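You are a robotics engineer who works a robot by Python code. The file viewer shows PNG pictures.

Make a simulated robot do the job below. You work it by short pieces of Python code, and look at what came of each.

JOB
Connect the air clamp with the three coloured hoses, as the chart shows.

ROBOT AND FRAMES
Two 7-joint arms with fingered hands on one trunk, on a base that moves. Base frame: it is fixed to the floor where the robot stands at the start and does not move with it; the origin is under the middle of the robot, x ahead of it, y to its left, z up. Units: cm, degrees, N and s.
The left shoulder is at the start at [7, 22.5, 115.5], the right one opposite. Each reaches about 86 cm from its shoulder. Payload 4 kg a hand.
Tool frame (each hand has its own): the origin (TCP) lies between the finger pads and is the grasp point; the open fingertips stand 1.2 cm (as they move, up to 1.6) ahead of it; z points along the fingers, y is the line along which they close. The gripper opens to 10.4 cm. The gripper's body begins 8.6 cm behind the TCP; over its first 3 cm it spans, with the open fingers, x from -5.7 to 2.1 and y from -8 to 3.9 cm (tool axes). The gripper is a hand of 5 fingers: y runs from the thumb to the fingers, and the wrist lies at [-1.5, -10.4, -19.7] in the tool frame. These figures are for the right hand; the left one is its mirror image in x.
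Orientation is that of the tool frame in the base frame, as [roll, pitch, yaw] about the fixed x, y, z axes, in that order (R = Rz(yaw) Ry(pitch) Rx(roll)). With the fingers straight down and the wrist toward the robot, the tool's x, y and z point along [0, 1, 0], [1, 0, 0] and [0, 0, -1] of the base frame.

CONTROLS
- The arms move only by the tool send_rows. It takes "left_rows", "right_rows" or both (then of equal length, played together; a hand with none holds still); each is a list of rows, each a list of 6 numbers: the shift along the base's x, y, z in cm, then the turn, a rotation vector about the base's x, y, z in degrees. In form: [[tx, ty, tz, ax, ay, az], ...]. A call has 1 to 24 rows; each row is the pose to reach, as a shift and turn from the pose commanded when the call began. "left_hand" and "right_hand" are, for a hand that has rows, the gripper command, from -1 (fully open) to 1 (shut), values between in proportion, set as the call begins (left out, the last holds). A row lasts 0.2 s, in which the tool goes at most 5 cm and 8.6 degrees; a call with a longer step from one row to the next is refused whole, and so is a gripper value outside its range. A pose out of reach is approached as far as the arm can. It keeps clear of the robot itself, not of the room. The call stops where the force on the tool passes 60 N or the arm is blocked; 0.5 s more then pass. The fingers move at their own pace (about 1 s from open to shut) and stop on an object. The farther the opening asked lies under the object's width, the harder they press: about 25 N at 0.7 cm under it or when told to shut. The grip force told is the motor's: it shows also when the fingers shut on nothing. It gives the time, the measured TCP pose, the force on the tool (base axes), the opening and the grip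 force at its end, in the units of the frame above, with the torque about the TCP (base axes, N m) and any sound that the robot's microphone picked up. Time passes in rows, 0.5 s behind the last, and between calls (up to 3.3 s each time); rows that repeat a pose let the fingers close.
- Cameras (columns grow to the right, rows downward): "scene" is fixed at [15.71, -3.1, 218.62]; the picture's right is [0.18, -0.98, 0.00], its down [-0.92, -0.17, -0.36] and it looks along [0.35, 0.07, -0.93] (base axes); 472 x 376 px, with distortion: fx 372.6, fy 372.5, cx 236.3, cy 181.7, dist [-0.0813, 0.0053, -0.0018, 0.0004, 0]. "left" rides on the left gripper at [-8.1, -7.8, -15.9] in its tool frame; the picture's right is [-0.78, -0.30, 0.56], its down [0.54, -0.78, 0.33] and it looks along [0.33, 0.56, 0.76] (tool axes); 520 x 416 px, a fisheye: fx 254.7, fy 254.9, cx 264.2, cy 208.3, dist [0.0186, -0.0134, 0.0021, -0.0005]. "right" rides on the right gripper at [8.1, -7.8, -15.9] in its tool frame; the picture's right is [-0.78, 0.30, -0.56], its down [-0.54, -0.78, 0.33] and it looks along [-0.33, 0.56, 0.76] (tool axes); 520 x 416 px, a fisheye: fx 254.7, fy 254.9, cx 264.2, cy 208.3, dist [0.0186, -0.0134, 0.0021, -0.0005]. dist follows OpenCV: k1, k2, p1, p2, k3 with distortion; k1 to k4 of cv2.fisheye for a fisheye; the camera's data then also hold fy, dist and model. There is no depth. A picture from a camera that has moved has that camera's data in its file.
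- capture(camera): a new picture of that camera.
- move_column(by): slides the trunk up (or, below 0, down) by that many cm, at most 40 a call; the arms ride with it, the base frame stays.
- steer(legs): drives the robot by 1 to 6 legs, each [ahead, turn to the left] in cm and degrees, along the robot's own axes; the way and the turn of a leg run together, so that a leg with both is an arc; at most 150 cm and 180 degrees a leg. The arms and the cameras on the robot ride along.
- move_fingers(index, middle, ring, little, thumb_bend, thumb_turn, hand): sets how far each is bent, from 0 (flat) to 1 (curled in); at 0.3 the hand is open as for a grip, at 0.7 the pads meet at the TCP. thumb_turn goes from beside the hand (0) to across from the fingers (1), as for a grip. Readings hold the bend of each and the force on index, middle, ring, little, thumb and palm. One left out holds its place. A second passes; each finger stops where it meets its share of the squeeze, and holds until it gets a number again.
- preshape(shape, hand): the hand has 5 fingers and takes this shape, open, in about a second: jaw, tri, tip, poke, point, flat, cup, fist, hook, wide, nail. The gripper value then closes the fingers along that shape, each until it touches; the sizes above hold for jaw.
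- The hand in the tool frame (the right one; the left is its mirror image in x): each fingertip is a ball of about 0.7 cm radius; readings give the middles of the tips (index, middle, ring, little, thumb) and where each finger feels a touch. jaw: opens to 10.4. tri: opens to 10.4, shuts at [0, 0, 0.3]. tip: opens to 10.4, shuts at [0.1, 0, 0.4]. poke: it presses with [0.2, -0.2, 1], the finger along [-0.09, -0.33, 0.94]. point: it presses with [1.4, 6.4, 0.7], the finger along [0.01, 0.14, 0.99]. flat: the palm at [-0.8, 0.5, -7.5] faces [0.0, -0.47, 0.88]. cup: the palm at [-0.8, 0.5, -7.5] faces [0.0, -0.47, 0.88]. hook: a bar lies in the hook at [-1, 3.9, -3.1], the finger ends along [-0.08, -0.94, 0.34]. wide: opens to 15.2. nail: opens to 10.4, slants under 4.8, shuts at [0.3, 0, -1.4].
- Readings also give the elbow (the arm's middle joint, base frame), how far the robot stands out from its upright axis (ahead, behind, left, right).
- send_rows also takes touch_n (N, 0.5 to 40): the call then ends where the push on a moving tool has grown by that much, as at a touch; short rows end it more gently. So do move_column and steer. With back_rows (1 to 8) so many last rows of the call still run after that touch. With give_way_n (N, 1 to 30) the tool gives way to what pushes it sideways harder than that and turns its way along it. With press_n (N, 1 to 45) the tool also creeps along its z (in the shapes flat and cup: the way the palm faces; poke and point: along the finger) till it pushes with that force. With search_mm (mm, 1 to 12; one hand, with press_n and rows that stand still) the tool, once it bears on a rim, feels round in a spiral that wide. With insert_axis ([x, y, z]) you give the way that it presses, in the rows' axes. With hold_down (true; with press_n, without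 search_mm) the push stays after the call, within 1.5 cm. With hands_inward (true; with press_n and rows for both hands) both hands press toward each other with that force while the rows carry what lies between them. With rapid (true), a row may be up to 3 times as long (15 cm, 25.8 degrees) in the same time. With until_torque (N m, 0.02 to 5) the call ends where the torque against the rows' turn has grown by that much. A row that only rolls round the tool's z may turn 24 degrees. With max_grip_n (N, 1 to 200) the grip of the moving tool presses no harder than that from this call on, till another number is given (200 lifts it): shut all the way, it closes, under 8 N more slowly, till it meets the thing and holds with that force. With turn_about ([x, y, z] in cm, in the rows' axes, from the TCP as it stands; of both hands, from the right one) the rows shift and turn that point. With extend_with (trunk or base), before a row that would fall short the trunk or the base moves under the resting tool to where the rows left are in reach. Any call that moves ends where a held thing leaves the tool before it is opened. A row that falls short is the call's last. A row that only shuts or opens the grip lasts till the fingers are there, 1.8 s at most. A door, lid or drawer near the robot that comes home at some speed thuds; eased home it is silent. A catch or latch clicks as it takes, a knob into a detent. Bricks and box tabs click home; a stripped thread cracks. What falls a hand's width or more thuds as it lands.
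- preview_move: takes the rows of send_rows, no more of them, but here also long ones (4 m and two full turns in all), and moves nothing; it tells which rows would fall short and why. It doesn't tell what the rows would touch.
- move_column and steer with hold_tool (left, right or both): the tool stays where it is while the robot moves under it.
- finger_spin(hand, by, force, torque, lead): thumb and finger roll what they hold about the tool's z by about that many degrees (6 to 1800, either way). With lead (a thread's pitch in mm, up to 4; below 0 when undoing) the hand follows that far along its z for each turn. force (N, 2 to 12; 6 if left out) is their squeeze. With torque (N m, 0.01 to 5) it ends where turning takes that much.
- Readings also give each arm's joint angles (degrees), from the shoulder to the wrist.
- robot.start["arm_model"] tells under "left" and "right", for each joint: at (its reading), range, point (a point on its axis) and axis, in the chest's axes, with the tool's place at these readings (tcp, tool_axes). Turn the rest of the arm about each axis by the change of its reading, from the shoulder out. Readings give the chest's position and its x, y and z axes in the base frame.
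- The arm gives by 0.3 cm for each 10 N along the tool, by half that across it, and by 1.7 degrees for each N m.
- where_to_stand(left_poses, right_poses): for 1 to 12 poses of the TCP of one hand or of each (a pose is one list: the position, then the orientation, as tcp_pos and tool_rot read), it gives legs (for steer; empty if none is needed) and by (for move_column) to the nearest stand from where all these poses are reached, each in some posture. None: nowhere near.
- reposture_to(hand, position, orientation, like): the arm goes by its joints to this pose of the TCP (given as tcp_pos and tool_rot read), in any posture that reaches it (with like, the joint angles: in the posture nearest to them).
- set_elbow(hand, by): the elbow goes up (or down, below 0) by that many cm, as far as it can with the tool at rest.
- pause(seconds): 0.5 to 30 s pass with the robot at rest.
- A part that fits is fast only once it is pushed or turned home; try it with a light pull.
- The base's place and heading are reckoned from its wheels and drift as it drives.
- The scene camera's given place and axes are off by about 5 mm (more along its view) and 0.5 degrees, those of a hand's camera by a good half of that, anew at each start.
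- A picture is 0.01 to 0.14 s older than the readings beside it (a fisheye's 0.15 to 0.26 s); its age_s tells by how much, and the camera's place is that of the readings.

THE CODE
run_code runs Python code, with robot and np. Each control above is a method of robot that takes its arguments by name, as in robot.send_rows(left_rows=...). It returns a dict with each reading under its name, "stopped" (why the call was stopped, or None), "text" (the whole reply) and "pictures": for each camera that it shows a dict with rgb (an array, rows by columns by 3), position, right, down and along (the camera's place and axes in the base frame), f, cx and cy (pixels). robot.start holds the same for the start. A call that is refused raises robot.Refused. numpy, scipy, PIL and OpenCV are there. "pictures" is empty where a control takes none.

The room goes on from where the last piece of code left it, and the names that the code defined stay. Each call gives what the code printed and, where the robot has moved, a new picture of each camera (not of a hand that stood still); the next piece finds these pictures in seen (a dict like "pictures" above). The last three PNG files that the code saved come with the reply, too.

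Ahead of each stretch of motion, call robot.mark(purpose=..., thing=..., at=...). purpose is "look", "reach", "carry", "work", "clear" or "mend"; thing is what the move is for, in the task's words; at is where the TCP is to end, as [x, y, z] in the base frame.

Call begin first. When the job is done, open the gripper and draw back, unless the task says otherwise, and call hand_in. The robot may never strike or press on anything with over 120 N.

Request:
begin()

```text
The code runs in /workdir/runs/start0.
time_s: 0.0
left_tcp_pos: [57.4, 15.95, 120.18]
left_tool_rot: [179.9, 0.0, 90.2]
left_ft_force: [0.1, -0.4, -0.2]
left_ft_torque: [-0.01, 0.02, 0.0]
left_finger_gap: 10.37
left_finger_force: 0.1
left_shape: jaw
left_bend: [0.3, 0.3, 0.3, 0.3, 0.3, 0.97]
left_finger forces: [0.0, 0.0, 0.0, 0.1, 0.1, 0.0]
left_fingertips: [[-0.57, 5.8, 0.27], [1.12, 5.92, 0.44], [2.77, 6.0, 0.01], [4.21, 5.74, -1.88], [0.03, -5.88, 0.19]]
left_joint angles: [90.4, 27.1, -43.3, 92.9, 55.8, -115.2, 44.5]
left_elbow: [36.67, 36.36, 116.96]
right_tcp_pos: [51.34, -31.73, 116.47]
right_tool_rot: [179.9, 0.0, 89.9]
right_ft_force: [-0.3, -0.1, -0.3]
right_ft_torque: [-0.01, 0.02, -0.01]
right_finger_gap: 10.35
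right_finger_force: 0.3
right_shape: jaw
right_bend: [0.3, 0.3, 0.3, 0.3, 0.3, 0.97]
right_finger forces: [0.2, 0.1, 0.0, 0.1, 0.0, 0.1]
right_fingertips: [[0.6, 5.79, 0.31], [-1.12, 5.97, 0.46], [-2.79, 5.86, 0.03], [-4.32, 5.7, -1.89], [-0.02, -5.93, 0.18]]
right_joint angles: [-13.1, 128.2, 28.3, 107.4, 107.1, -57.6, 37.6]
right_elbow: [13.8, -47.75, 135.73]
trunk travel left (down, up): [-65.0, 29.0]
robot x, y, heading: [-0.13, 0.17, 0.1]
stands out: [65.0, 27.0, 44.3, 56.0]
chest position: [0.04, 0.01, 115.37]
chest axes: [[1.0, 0.0, -0.0002], [0.0, 1.0, 0.0001], [0.0002, -0.0001, 1.0]]
at 0 s; pictures: scene, right, left
```

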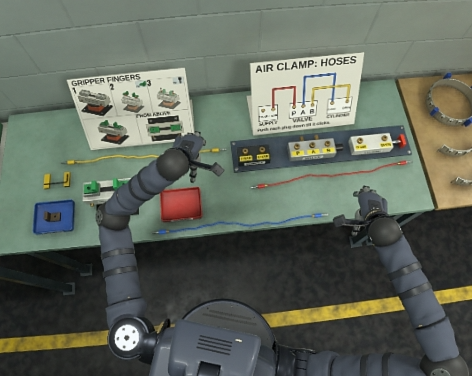

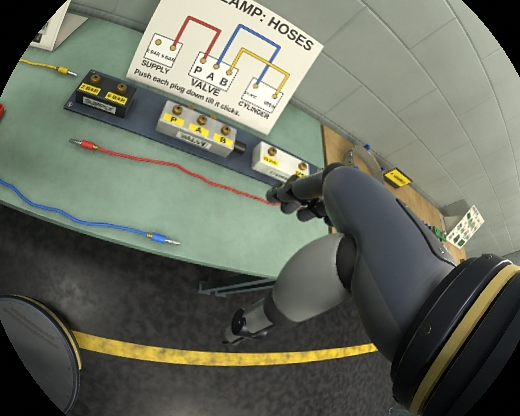

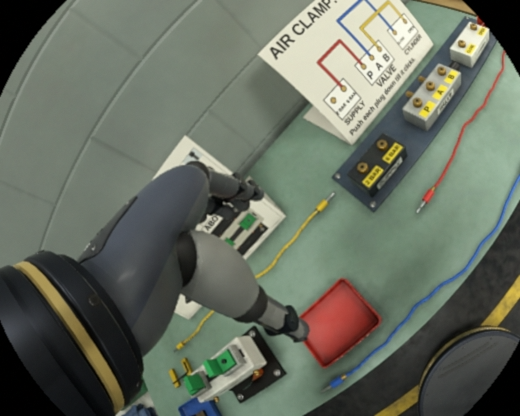

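```python
from PIL import Image
import cv2, os
print(robot.start.keys())
P=robot.start['pictures']
for k,v in P.items():
    print(k,{a:(b if a!='rgb' else b.shape) for a,b in v.items()})
def crop(p,x0,y0,x1,y1,s,name):
    im=Image.fromarray(np.asarray(p['rgb']).astype(np.uint8)).crop((x0,y0,x1,y1)).resize(((x1-x0)*s,(y1-y0)*s),Image.LANCZOS)
    im.save(name)
crop(P['scene'],220,40,430,240,5,'a.png')
crop(P['right'],50,0,340,260,4,'b.png')
crop(P['left'],250,0,520,240,4,'c.png')
print(robot.start['arm_model'])
```

```text
dict_keys(['stopped', 'text', 'time_s', 'left_tcp_pos', 'left_tool_rot', 'left_ft_force', 'left_ft_torque', 'left_finger_gap', 'left_finger_force', 'left_shape', 'left_bend', 'left_finger forces', 'left_fingertips', 'left_joint angles', 'left_elbow', 'right_tcp_pos', 'right_tool_rot', 'right_ft_force', 'right_ft_torque', 'right_finger_gap', 'right_finger_force', 'right_shape', 'right_bend', 'right_finger forces', 'right_fingertips', 'right_joint angles', 'right_elbow', 'trunk travel left (down, up)', 'robot x, y, heading', 'stands out', 'chest position', 'chest axes', 'pictures', 'arm_model'])
scene {'position': array([ 15.71,  -3.1 , 218.62]), 'right': array([ 0.1834, -0.983 ,  0.    ]), 'down': array([-0.9179, -0.1712, -0.358 ]), 'along': array([ 0.3519,  0.0656, -0.9337]), 'f': 372.6, 'cx': 236.3, 'cy': 181.7, 'fy': 372.5, 'dist': array([-0.0813,  0.0053, -0.0018,  0.0004,  0.    ]), 'model': 'radial', 'age_s': 0.018, 'rgb': (376, 472, 3)}
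right {'position': array([ 43.52, -23.64, 132.35]), 'right': array([ 0.2974, -0.7747,  0.558 ]), 'down': array([-0.7748, -0.5373, -0.3331]), 'along': array([ 0.5579, -0.3334, -0.7601]), 'f': 254.7, 'cx': 264.2, 'cy': 208.3, 'fy': 254.9, 'dist': array([ 0.0186, -0.0134,  0.0021, -0.0005]), 'model': 'fisheye', 'age_s': 0.182, 'rgb': (416, 520, 3)}
left {'position': array([ 49.37,   7.83, 136.05]), 'right': array([-0.2962, -0.7764, -0.5564]), 'down': array([-0.7773,  0.5343, -0.332 ]), 'along': array([ 0.555 ,  0.3342, -0.7617]), 'f': 254.7, 'cx': 264.2, 'cy': 208.3, 'fy': 254.9, 'dist': array([ 0.0186, -0.0134,  0.0021, -0.0005]), 'model': 'fisheye', 'age_s': 0.234, 'rgb': (416, 520, 3)}
{'left': {'at': [90.43, 27.07, -43.34, 92.95, 55.77, -115.17, 44.48], 'range': [[-66.0, 170.0], [-23.0, 147.0], [-147.0, 147.0], [2.0, 144.0], [-164.0, 164.0], [-115.0, 115.0], [-172.0, 172.0]], 'point': [[6.98, 15.51, 0.01], [6.98, 22.51, 0.01], [15.79, 27.01, 0.07], [36.98, 36.3, 1.69], [41.37, 30.86, 9.0], [46.86, 17.51, 24.36], [50.17, 17.51, 19.96]], 'axis': [[0.0, -1.0, 0.0001], [-0.0077, 0.0001, 1.0], [-0.8904, -0.4551, -0.0068], [0.3362, -0.6476, -0.6837], [-0.2606, 0.6337, -0.7284], [-0.5591, -0.7141, -0.4212], [-0.6015, -0.0002, 0.7988]], 'slides': [False, False, False, False, False, False, False], 'tcp': [57.3, 16.01, 4.63], 'tool_axes': [[-0.0009, 1.0, -0.0004], [1.0, 0.0009, -0.0004], [-0.0004, -0.0004, -1.0]]}, 'right': {'at': [-13.13, 128.21, 28.29, 107.45, 107.07, -57.59, 37.57], 'range': [[-66.0, 170.0], [-23.0, 147.0], [-147.0, 147.0], [2.0, 144.0], [-164.0, 164.0], [-115.0, 115.0], [-172.0, 172.0]], 'point': [[6.98, -15.49, 0.01], [6.98, -22.49, 0.01], [8.37, -30.27, 5.97], [13.49, -47.84, 20.21], [22.83, -44.05, 21.21], [40.88, -33.19, 20.68], [44.19, -33.18, 16.29]], 'axis':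 [[0.0, -1.0, 0.0001], [-0.9739, 0.0, 0.2269], [0.1403, -0.7858, 0.6024], [-0.3046, 0.5447, 0.7814], [0.8566, 0.5153, -0.0252], [0.4874, -0.7924, 0.3668], [0.6018, 0.0005, -0.7987]], 'slides': [False, False, False, False, False, False, False], 'tcp': [51.33, -31.68, 0.95], 'tool_axes': [[-0.0006, 1.0, 0.0002], [1.0, 0.0006, 0.0], [0.0, 0.0002, -1.0]]}}
at 0 s; pictures: a.png, b.png, c.png
```

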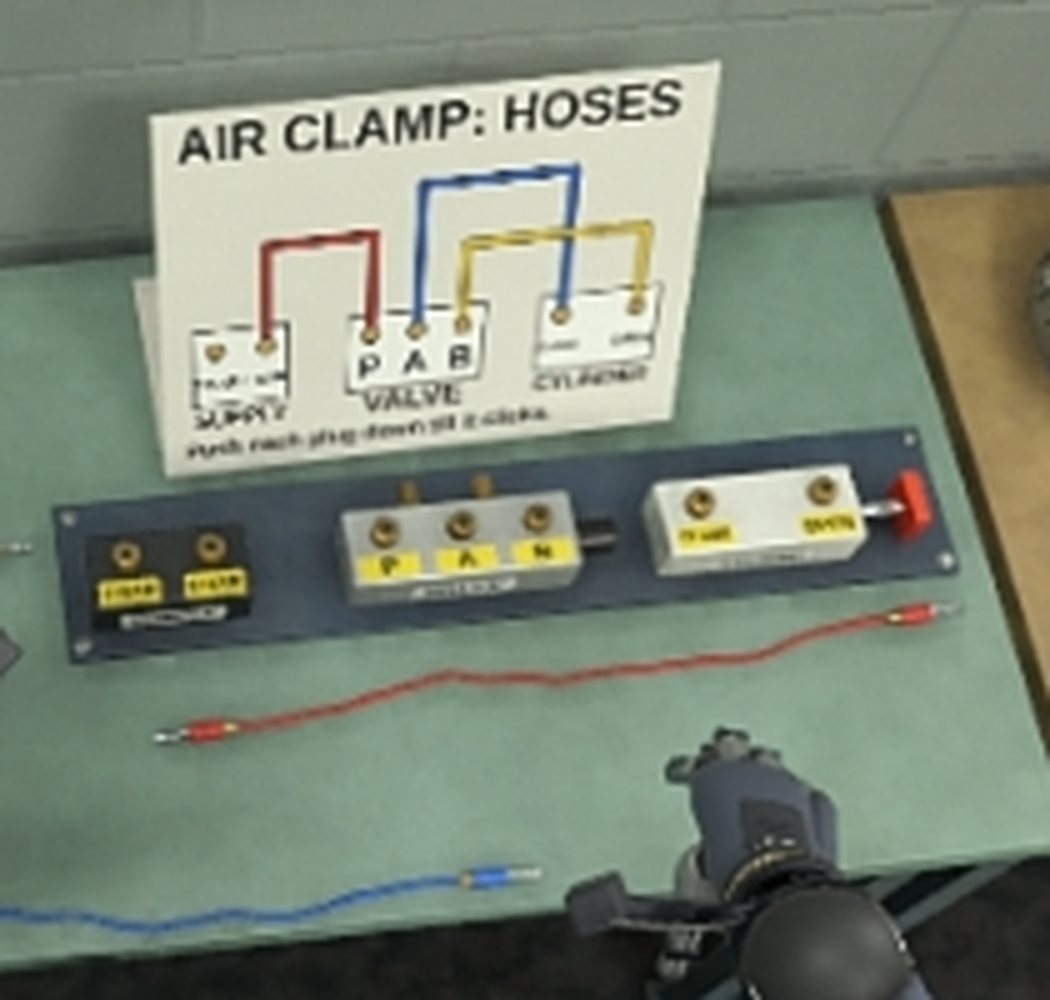

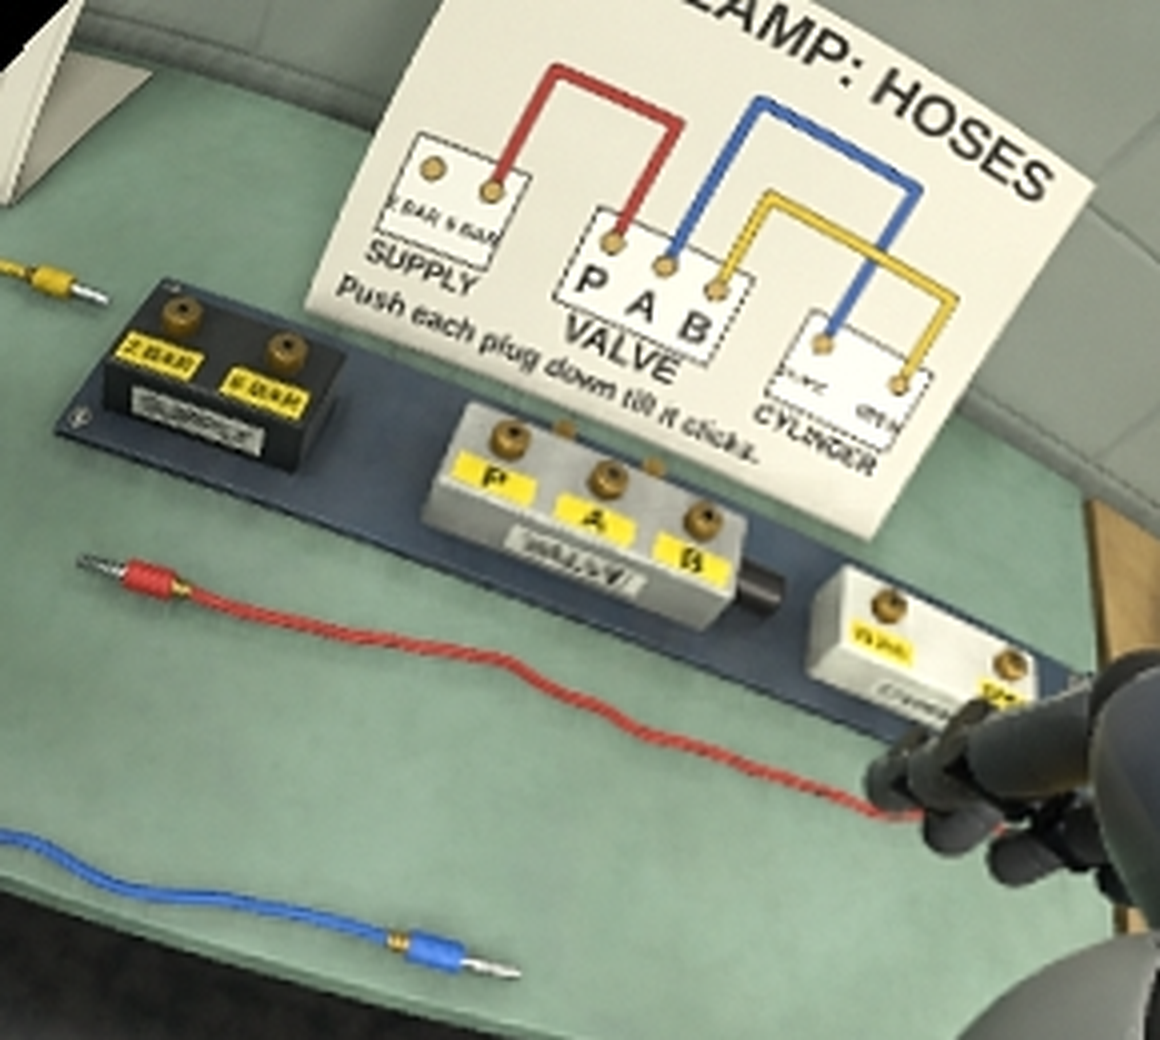

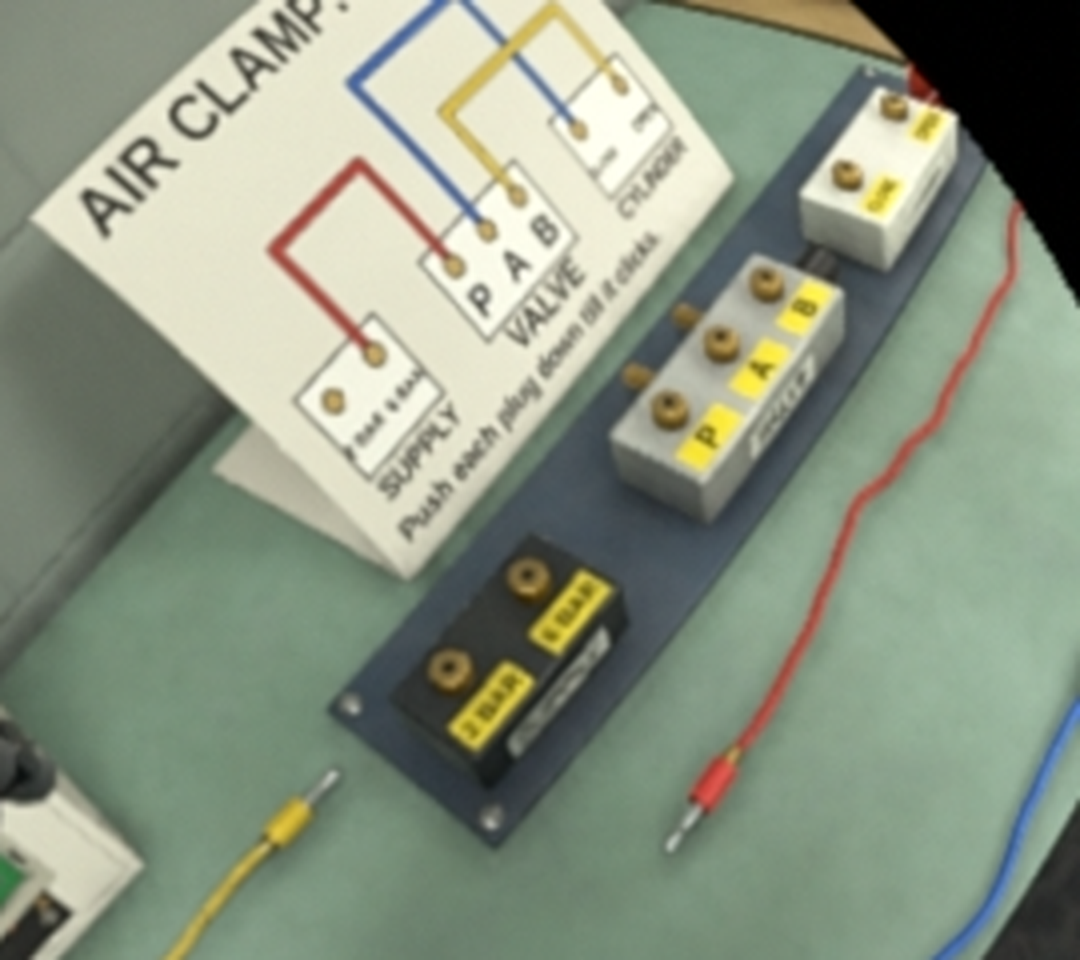

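```python
from scipy.spatial.transform import Rotation as Rot
from scipy.optimize import least_squares
np.set_printoptions(precision=2,suppress=True,linewidth=160)
def Kmat(p): return np.array([[p['f'],0,p['cx']],[0,p['fy'],p['cy']],[0,0,1.]])
def Rcam(p):
    R=np.array([p['right'],p['down'],p['along']]).T
    u,s,vt=np.linalg.svd(R); return u@vt
def ray(p,uv):
    uv=np.array(uv,float).reshape(1,1,2)
    if p['model']=='fisheye':
        x=(uv[0,0,0]-p['cx'])/p['f']; y=(uv[0,0,1]-p['cy'])/p['fy']
        td=np.hypot(x,y); k=p['dist']; t=td
        for i in range(20):
            t=td/(1+k[0]*t**2+k[1]*t**4+k[2]*t**6+k[3]*t**8)
        d=np.array([np.sin(t)*x/max(td,1e-9),np.sin(t)*y/max(td,1e-9),np.cos(t)])
    else:
        n=cv2.undistortPoints(uv,Kmat(p),np.array(p['dist']))[0,0]
        d=np.array([n[0],n[1],1]); d/=np.linalg.norm(d)
    return np.array(p['position']),Rcam(p)@d
def proj(p,X):
    X=np.array(X,float); one=X.ndim==1; X=X.reshape(-1,3)
    c=(X-np.array(p['position']))@Rcam(p)
    if p['model']=='fisheye':
        r=np.hypot(c[:,0],c[:,1]); t=np.arctan2(r,c[:,2]); k=p['dist']
        td=t*(1+k[0]*t**2+k[1]*t**4+k[2]*t**6+k[3]*t**8)
        uv=np.stack([p['cx']+p['f']*td*c[:,0]/np.maximum(r,1e-9),p['cy']+p['fy']*td*c[:,1]/np.maximum(r,1e-9)],1)
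    else:
        uv=cv2.projectPoints(c,np.zeros(3),np.zeros(3),Kmat(p),np.array(p['dist']))[0][:,0]
    return uv[0] if one else uv
def onz(p,uv,z):
    o,d=ray(p,uv); return o+d*(z-o[2])/d[2]
def tri(obs):
    A=np.zeros((3,3));b=np.zeros(3)
    for p,uv in obs:
        o,d=ray(p,uv); M=np.eye(3)-np.outer(d,d); A+=M; b+=M@o
    X=np.linalg.solve(A,b)
    r=least_squares(lambda X:np.concatenate([proj(p,X)-np.array(uv) for p,uv in obs]),X)
    return r.x,r.fun
def C(x0,y0,s): return lambda u,v:(x0+(u+0.5)/s-0.5,y0+(v+0.5)/s-0.5)
a=C(220,40,5);b=C(50,0,4);c=C(250,0,4)
# crops were displayed at 1050x1000, 1160x1040,1080x960
obs={
'2bar':[a(125,553),b(181,313),c(450,668)],
'6bar':[a(210,546),b(287,347),c(528,577)],
'P':[a(386,531),b(511,436),c(671,408)],
'A':[a(461,524),b(609,477),c(722,341)],
'B':[a(538,517),b(704,517),c(767,282)],
'close':[a(700,502),b(890,603),c(848,173)],
'open':[a(824,490),b(1012,662),c(895,105)],
'redLtip':[a(155,738),b(78,560),c(669,851)],
'redLbody':[a(207,731),b(150,579),c(714,784)],
'yelRtip':[a(32,548),b(108,299),c(337,773)],
'screwFL':[a(82,649),b(79,417),c(490,819)],
'screwBL':[a(68,518),b(172,286),c(350,704)],
}
for k,v in obs.items():
    X,r=tri([(P['scene'],v[0]),(P['right'],v[1]),(P['left'],v[2])])
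    X2,r2=tri([(P['right'],v[1]),(P['left'],v[2])])
    print(k,X,r,X2,r2)
crop(P['scene'],0,60,240,260,5,'a.png')
crop(P['left'],130,170,400,416,4,'c.png')
```

```text
2bar [76.46  4.47 91.51] [ 1.5   0.89  0.66 -0.75 -0.47  1.06] [76.31  4.32 91.66] [ 0.7  -0.59  0.32  0.82]
6bar [78.26 -1.68 91.7 ] [ 1.37  0.55  0.14 -0.46 -0.42  0.61] [78.17 -1.78 91.78] [ 0.31 -0.28  0.15  0.38]
P [ 81.85 -14.45  91.8 ] [ 0.91  0.64  0.02 -0.37 -0.33  0.29] [ 81.78 -14.52  91.84] [ 0.15 -0.14  0.07  0.2 ]
A [ 83.49 -20.03  91.91] [ 1.02  0.54  0.02 -0.52 -0.22  0.45] [ 83.46 -20.12  91.91] [ 0.27 -0.24  0.12  0.34]
B [ 85.17 -25.62  91.98] [ 0.65  0.44 -0.05 -0.32 -0.18  0.2 ] [ 85.15 -25.68  91.97] [ 0.11 -0.1   0.05  0.15]
close [ 88.68 -37.72  92.15] [ 0.41  0.48 -0.01 -0.27 -0.18  0.1 ] [ 88.64 -37.77  92.15] [ 0.08 -0.07  0.03  0.1 ]
open [ 91.56 -47.09  92.18] [ 0.02  0.4   0.17 -0.08 -0.23  0.06] [ 91.4  -47.    92.28] [ 0.07 -0.06  0.02  0.09]
redLtip [64.07  0.01 86.52] [ 1.1   0.78  0.06 -0.35 -0.43  0.28] [64.01 -0.08 86.58] [ 0.14 -0.12  0.07  0.17]
redLbody [65.52 -3.82 86.61] [ 1.32  0.3   0.   -0.37 -0.32  0.51] [65.49 -3.9  86.66] [ 0.23 -0.19  0.11  0.27]
yelRtip [78.35 12.53 86.09] [ 0.46  0.2   0.   -0.   -0.27  0.1 ] [78.28 12.45 86.19] [-0.  0. -0. -0.]
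screwFL [70.78  6.79 86.25] [ 1.28 -0.28  0.05 -0.21 -0.26  0.69] [70.75  6.68 86.35] [ 0.29 -0.23  0.12  0.33]
screwBL [81.27  9.87 86.74] [ 1.25  0.05 -0.21  0.02 -0.53  0.28] [81.17  9.72 86.89] [-0.04  0.04 -0.02 -0.05]
at 0 s; pictures: a.png, c.png
```

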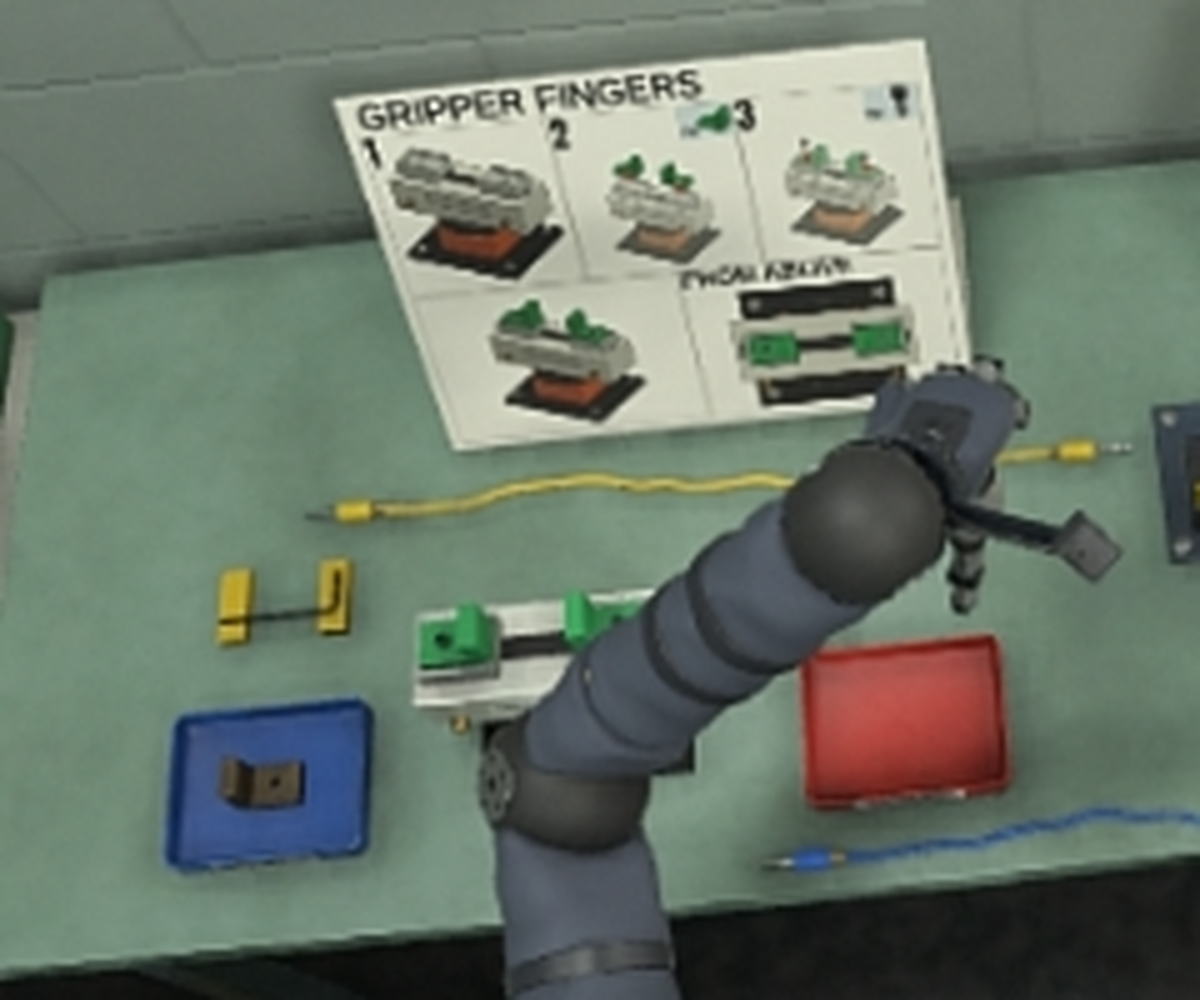

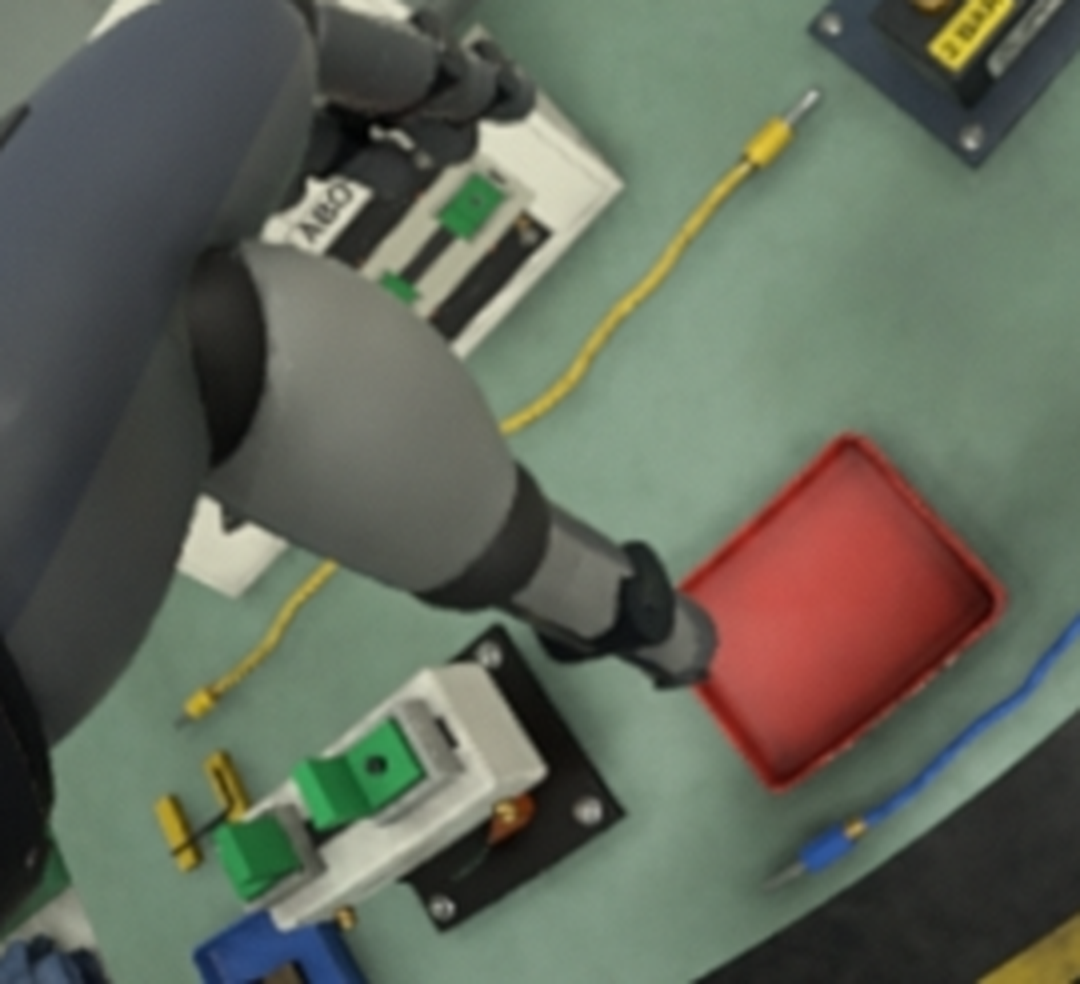

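```python
ang=np.radians(16.3)
V=np.array([np.cos(ang),np.sin(ang),0]); U=np.array([np.sin(ang),-np.cos(ang),0]); Z=np.array([0,0,1.])
O=np.array([83.45,-20.05,0])  # port A
def T2W(u,v,z): return O+U*u+V*v+Z*z
def W2T(X): X=np.array(X)-O; return np.stack([X@U,X@V,X@Z],-1)
def ortho(p,u0,u1,v0,v1,z,s,name=None,grid=5):
    us=np.arange(u0,u1,1/s); vs=np.arange(v1,v0,-1/s)
    uu,vv=np.meshgrid(us,vs)
    X=O+uu[...,None]*U+vv[...,None]*V+Z*z
    uv=proj(p,X.reshape(-1,3)).reshape(len(vs),len(us),2).astype(np.float32)
    im=cv2.remap(np.asarray(p['rgb']).astype(np.uint8),uv[...,0],uv[...,1],cv2.INTER_CUBIC)
    im=np.ascontiguousarray(im)
    if grid:
        ov=im.copy()
        for u in np.arange(np.ceil(u0/grid)*grid,u1,grid):
            x=int(round((u-u0)*s)); cv2.line(ov,(x,0),(x,im.shape[0]),(255,255,255),1)
        for v in np.arange(np.ceil(v0/grid)*grid,v1,grid):
            y=int(round((v1-v)*s)); cv2.line(ov,(0,y),(im.shape[1],y),(255,255,255),1)
        im=cv2.addWeighted(im,0.75,ov,0.25,0)
        for u in np.arange(np.ceil(u0/grid)*grid,u1,grid):
            x=int(round((u-u0)*s)); cv2.putText(im,'%g'%u,(x+2,12),0,0.4,(255,0,255),1)
        for v in np.arange(np.ceil(v0/grid)*grid,v1,grid):
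            y=int(round((v1-v)*s)); cv2.putText(im,'%g'%v,(2,y-2),0,0.4,(255,0,255),1)
    if name: Image.fromarray(im).save(name)
    return im
ortho(P['scene'],-115,50,-60,25,86.6,9,'a.png',10)
ortho(P['left'],-60,0,-40,8,86.6,22,'b.png')
ortho(P['right'],-40,40,-40,8,86.6,18,'c.png')
print(W2T([0,0,0]))
for k,v in obs.items():
    X2,r2=tri([(P['right'],v[1]),(P['left'],v[2])]); print(k,W2T(X2))
```

```text
[-42.67 -74.47   0.  ]
2bar [-25.4   -0.01  91.66]
6bar [-19.01   0.06  91.78]
P [-5.78 -0.05 91.84]
A [ 0.07 -0.01 91.91]
B [ 5.88  0.05 91.97]
close [18.46  0.01 92.15]
open [28.1   0.07 92.28]
redLtip [-24.62 -13.05  86.58]
redLbody [-20.54 -12.71  86.66]
yelRtip [-32.65   4.16  86.19]
screwFL [-29.22  -4.68  86.35]
screwBL [-29.22   6.16  86.89]
at 0 s; pictures: a.png, b.png, c.png
```

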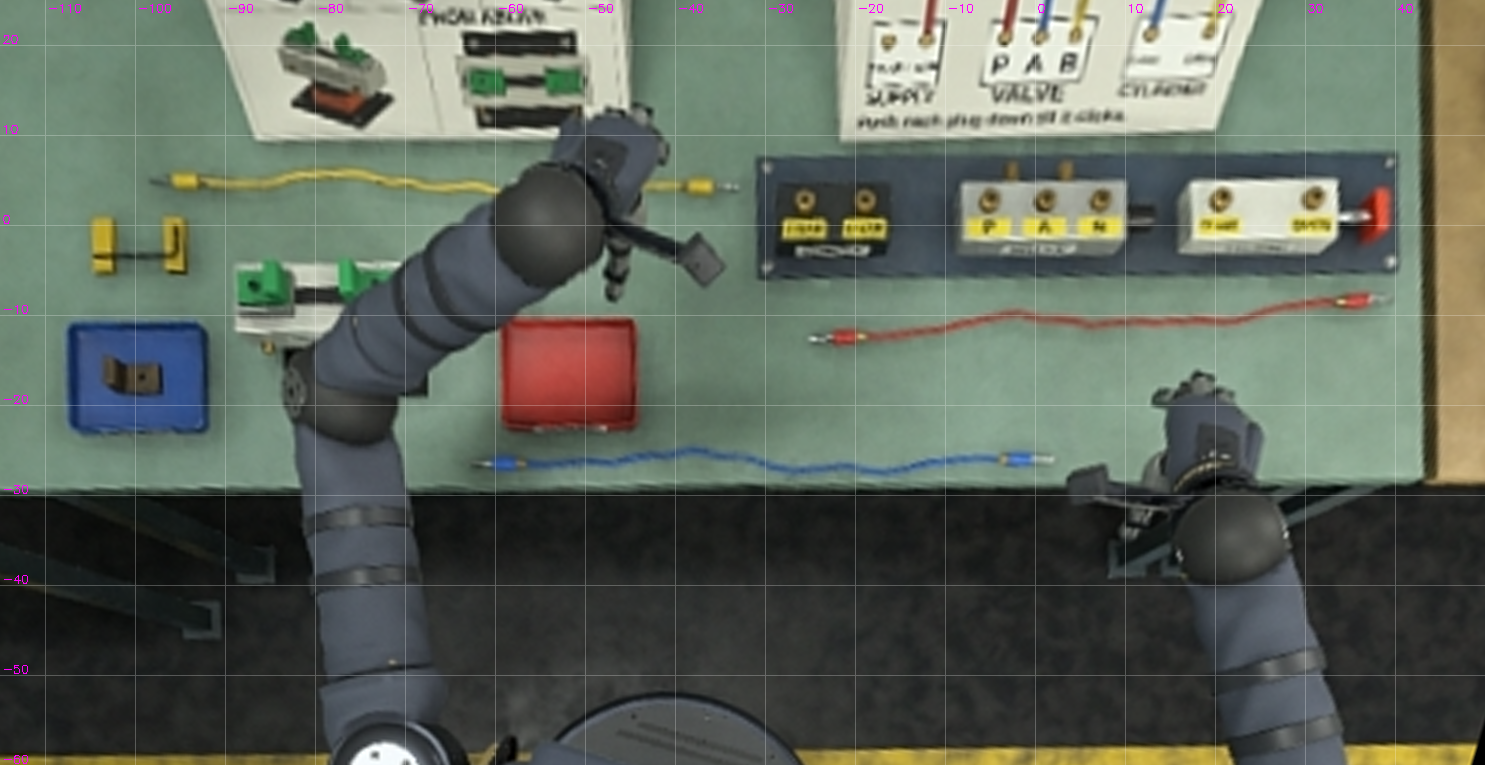

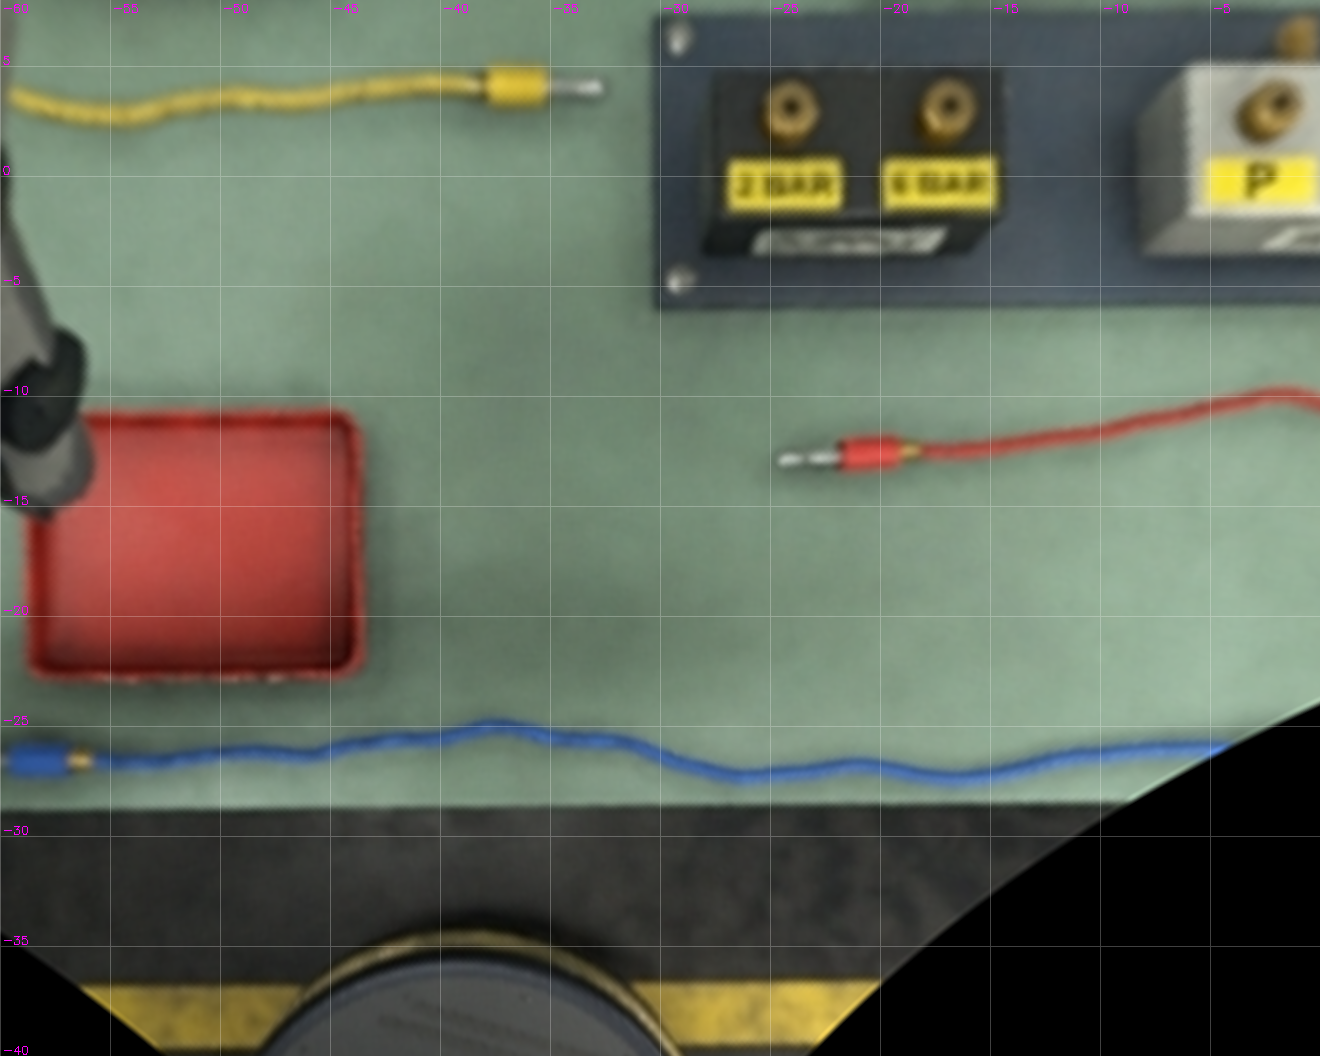

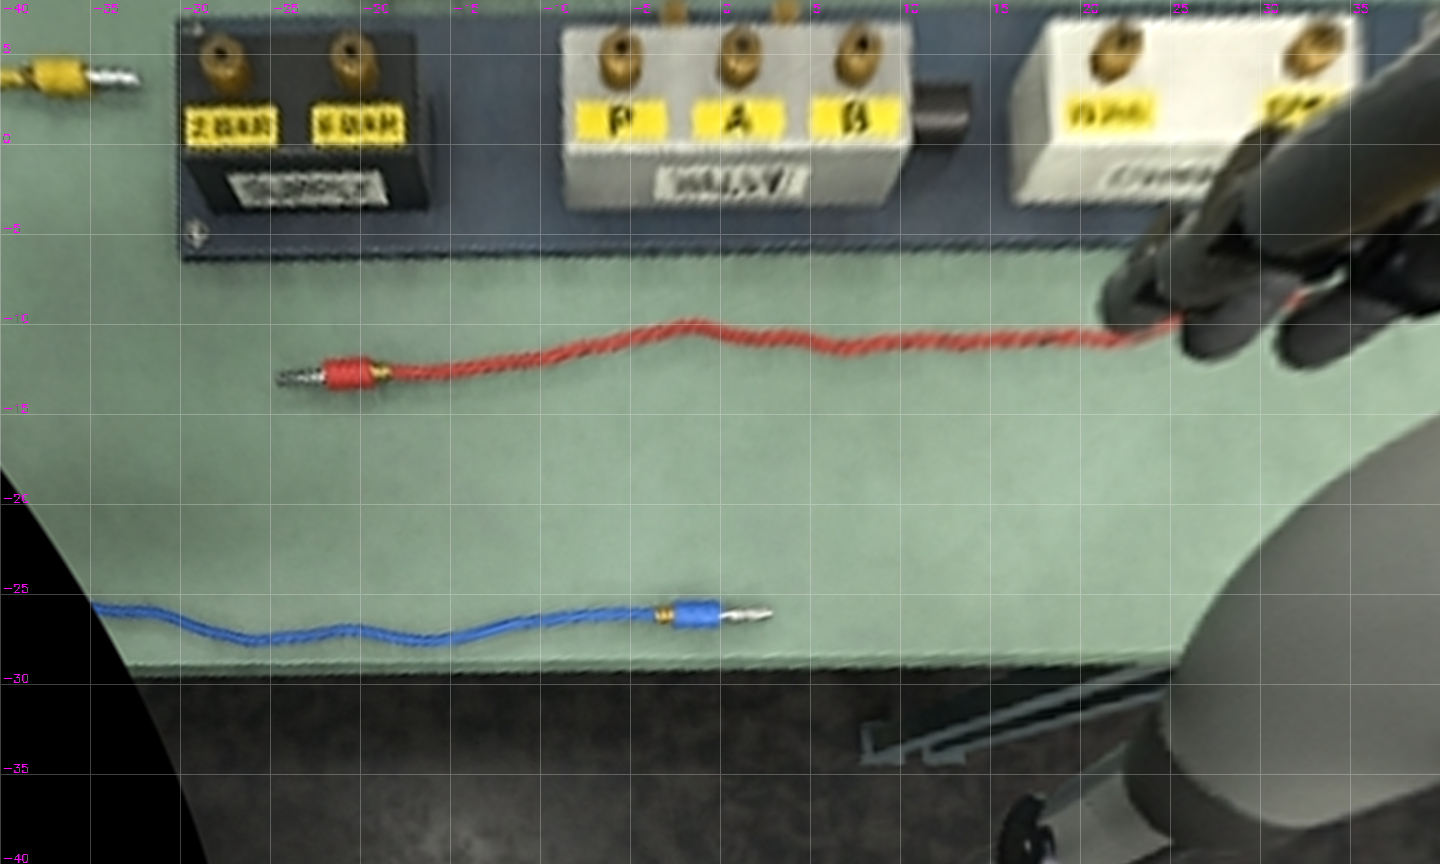

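```python
AM=robot.start['arm_model']
def fk(h,q,all=False):
    m=AM[h]; R=np.eye(3); t=np.zeros(3); pts=[];axs=[]
    for i in range(7):
        p=np.array(m['point'][i]); ax=np.array(m['axis'][i]); ax=ax/np.linalg.norm(ax)
        pts.append(R@p+t); axs.append(R@ax)
        Ri=Rot.from_rotvec(ax*np.radians(q[i]-m['at'][i])).as_matrix()
        t=t+R@(p-Ri@p); R=R@Ri
    X=R@np.array(m['tcp'])+t; Rt=R@np.array(m['tool_axes']).T
    return (X,Rt,np.array(pts),np.array(axs)) if all else (X,Rt)
def ik(h,X,R,q0,iters=60,qn=None):
    m=AM[h]; rg=np.array(m['range']); q=np.array(q0,float); mid=rg.mean(1); half=(rg[:,1]-rg[:,0])/2
    for it in range(iters):
        x,r,pts,axs=fk(h,q,True)
        e=np.concatenate([X-x,20*Rot.from_matrix(R@r.T).as_rotvec()])
        J=np.concatenate([np.cross(axs,x-pts).T,20*axs.T])
        Ji=J.T@np.linalg.inv(J@J.T+1.0*np.eye(6))
        g=-((q-mid)/half)**3*0.15*(it<iters-8)
        dq=Ji@e+(np.eye(7)-Ji@J)@g
        n=np.abs(dq).max()
        if n>0.3: dq*=0.3/n
        q=np.clip(q+np.degrees(dq),rg[:,0],rg[:,1])
    x,r,pts,axs=fk(h,q,True)
    err=np.linalg.norm(X-x)+20*np.linalg.norm(Rot.from_matrix(R@r.T).as_rotvec())
    return q,err,pts,np.minimum(q-rg[:,0],rg[:,1]-q).min()
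TH=45
def plug_axis(h,th=None):
    th=np.radians(TH if th is None else th); s=-1 if h=='right' else 1
    return np.array([s*np.sin(th),0,np.cos(th)])
def R_from(h,a,y,th=None):
    # tool orientation with plug direction a (world) and closing line y (world)
    a=np.array(a,float);a/=np.linalg.norm(a); y=np.array(y,float); y=y-a*(a@y); y/=np.linalg.norm(y)
    at=plug_axis(h,th); yt=np.array([0,1.,0])
    return np.array([a,y,np.cross(a,y)]).T@np.array([at,yt,np.cross(at,yt)])
def R_pick(h,a,th=None):
    a=np.array(a,float); y=np.cross(Z,a)*(1 if h=='right' else -1); return R_from(h,a,y,th)
def R_ins(h,psi,th=None):
    s=1 if h=='right' else -1; p=np.radians(psi)
    return R_from(h,-Z,V*np.cos(p)+s*U*np.sin(p),th)
def inchest(st,X,R):
    u,v,hd,zc=st; Rb=Rot.from_euler('z',16.3+hd,degrees=True).as_matrix()
    return Rb.T@(X-T2W(u,v,zc)),Rb.T@R,Rb
qseed={'right':np.array(AM['right']['at']),'left':np.array(AM['right']['at'])*[1,1,-1,1,-1,1,-1]}
print(fk('left',qseed['left']))
targets={'redL':('left',T2W(-20.5,-12.7,87),R_pick('left',-U)),'redR':('right',T2W(35.5,-8.4,87),R_pick('right',U)),
'blueL':('left',T2W(-58.3,-26.6,87),R_pick('left',-U)),'blueR':('right',T2W(-1.3,-26.1,87),R_pick('right',U)),
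'yelL':('left',T2W(-94,4.8,87),R_pick('left',-U)),'yelL2':('left',T2W(-62,2,87),R_pick('left',-U)),'yelR':('right',T2W(-36.5,4.1,87),R_pick('right',U)),
'6bar':('left',T2W(-19,0,94),R_ins('left',60)),'P':('right',T2W(-5.8,0,94),R_ins('right',60)),
'A':('left',T2W(0,0,94),R_ins('left',85)),'close':('right',T2W(18.5,0,94),R_ins('right',60)),
'B':('left',T2W(5.9,0,94),R_ins('left',85)),'open':('right',T2W(28.1,0,94),R_ins('right',60))}
def evalstand(st,names):
    print('stand',st)
    for k in names:
        h,X,R=targets[k]; x,r,Rb=inchest(st,X,R)
        q,err,pts,mg=ik(h,x,r,qseed[h])
        print('  %-6s err %.1f margin %3.0f'%(k,err,mg),np.round(q),'elbow',W2T(Rb@pts[3]+T2W(st[0],st[1],st[3])).round(),'wrist',W2T(Rb@pts[5]+T2W(st[0],st[1],st[3])).round())
evalstand((0,-64,0,120),list(targets))
evalstand((0,-64,30,120),['blueL','blueR','yelR','yelL2'])
evalstand((-15,-62,-15,120),list(targets))
evalstand((-15,-62,25,120),['blueL','blueR','yelR','yelL2'])
```

```text
(array([50.93, 36.05, -0.74]), array([[-0.22,  0.94,  0.27],
       [-0.23,  0.22, -0.95],
       [-0.95, -0.27,  0.17]]))
stand (0, -64, 0, 120)
  redL   err 22.9 margin   0 [ -66.  147.   44.  113. -132.   92.  -86.] elbow [-39. -30. 130.] wrist [-17. -20. 112.]
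  redR   err 8.1 margin   0 [-66. 147.  27. 106.  39. -71.  86.] elbow [ 40. -31. 130.] wrist [ 25. -18. 106.]
  blueL  err 10.4 margin   0 [   6.  100.  -52.  122. -164.   58. -114.] elbow [-55. -56. 124.] wrist [-45. -37. 102.]
  blueR  err 51.0 margin   0 [ -66.  147.   61.  123.   78. -111.  134.] elbow [ 39. -30. 131.] wrist [ 11. -25. 119.]
  yelL   err 65.1 margin   0 [ -66.  129.  -20.    2. -104.  -25.  -99.] elbow [-49. -38. 127.] wrist [-73. -20. 135.]
  yelL2  err 16.2 margin   0 [ -66.  145.    6.   61. -138.   23. -105.] elbow [-41. -32. 129.] wrist [-49.  -7. 112.]
  yelR   err 103.9 margin   0 [ -66.  147.   65.   75.   82. -104.  116.] elbow [ 39. -31. 131.] wrist [ 22.  -5. 129.]
  6bar   err 7.9 margin   0 [ -66.  147.   37.  108.   30.  -63. -172.] elbow [-39. -30. 130.] wrist [-20. -17. 110.]
  P      err 42.3 margin   0 [-66. 147.  67. 106.  42. -94. 172.] elbow [ 39. -31. 131.] wrist [ 12. -17. 124.]
  A      err 47.1 margin   0 [ -66.  147.   58.  100.   61.  -99. -151.] elbow [-39. -30. 131.] wrist [-15. -13. 120.]
  close  err 13.1 margin   0 [-66. 147.  46. 109.  29. -68. 172.] elbow [ 39. -30. 130.] wrist [ 17. -17. 113.]
  B      err 56.0 margin   0 [ -66.  147.   60.   99.   65. -102. -145.] elbow [-39. -30. 131.] wrist [-15. -13. 122.]
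  open   err 7.3 margin   0 [-66. 134.  39. 108.  22. -57. 172.] elbow [ 45. -35. 128.] wrist [ 27. -17. 110.]
stand (0, -64, 30, 120)
  blueL  err 6.2 margin   0 [ -66.  147.   23.  103. -164.   50. -100.] elbow [-51. -55. 130.] wrist [-47. -37. 105.]
  blueR  err 26.0 margin   0 [ -66.  147.   50.  126.   82. -105.  136.] elbow [ 17. -15. 130.] wrist [ -7. -25. 114.]
  yelR   err 70.3 margin   0 [-66. 147.  53.  53.  82. -93.  88.] elbow [ 17. -15. 131.] wrist [ -2.   9. 128.]
  yelL2  err 50.4 margin   0 [ -66.  147.   38.   55. -137.   32. -124.] elbow [-51. -55. 130.] wrist [-64. -28. 123.]
stand (-15, -62, -15, 120)
  redL   err 26.6 margin   0 [ -66.  147.   48.  114. -116.  101.  -72.] elbow [-44. -19. 130.] wrist [-18. -16. 114.]
  redR   err 12.1 margin   0 [-66. 147.  27.  92.  31. -53.  76.] elbow [ 32. -40. 130.] wrist [ 26. -19. 108.]
  blueL  err 13.4 margin   0 [ -35.  110.  -35.  144. -164.   91.  -81.] elbow [-63. -34. 127.] wrist [-45. -37. 102.]
  blueR  err 45.9 margin   0 [ -66.  147.   56.  134.   60. -115.  127.] elbow [ 31. -40. 131.] wrist [  5. -33. 116.]
  yelL   err 32.1 margin   0 [ -66.  117.   -6.   26. -119.  -11. -114.] elbow [-60. -28. 124.] wrist [-81.  -6. 118.]
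  yelL2  err 0.0 margin   5 [ -61.  129.    4.   93. -148.   50.  -96.] elbow [-54. -24. 128.] wrist [-49.  -8. 102.]
  yelR   err 101.5 margin   0 [ -66.  147.   67.   91.   77. -108.  123.] elbow [ 31. -40. 131.] wrist [ 14. -14. 127.]
  6bar   err 10.3 margin   0 [ -66.  147.   42.  115.   39.  -82. -164.] elbow [-44. -19. 130.] wrist [-20. -16. 111.]
  P      err 39.0 margin   0 [-66. 147.  62. 109.  33. -81. 172.] elbow [ 31. -40. 131.] wrist [  9. -21. 121.]
  A      err 49.5 margin   0 [ -66.  147.   59.   94.   73. -103. -143.] elbow [-44. -20. 131.] wrist [-17.  -6. 122.]
  close  err 11.0 margin   0 [-66. 147.  41.  98.  24. -46. 172.] elbow [ 32. -40. 130.] wrist [ 19. -18. 113.]
  B      err 58.5 margin   0 [ -66.  147.   61.   90.   76. -104. -139.] elbow [-44. -20. 131.] wrist [-18.  -5. 124.]
  open   err 8.2 margin   0 [-66. 142.  35.  90.  20. -32. 172.] elbow [ 34. -42. 129.] wrist [ 27. -18. 111.]
stand (-15, -62, 25, 120)
  blueL  err 11.7 margin   0 [ -66.  147.   31.  124. -159.   79.  -94.] elbow [-65. -48. 130.] wrist [-49. -36. 107.]
  blueR  err 19.7 margin   0 [ -66.  147.   37.  143.   68. -107.  145.] elbow [  7. -15. 130.] wrist [-12. -30. 110.]
  yelR   err 54.3 margin   0 [-66. 147.  52.  69.  75. -93.  89.] elbow [  6. -15. 130.] wrist [-16.   6. 124.]
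  yelL2  err 41.5 margin   0 [ -66.  147.   44.   75. -141.   53. -116.] elbow [-65. -48. 130.] wrist [-66. -19. 119.]
at 0 s; pictures: none, as the robot has not moved
```

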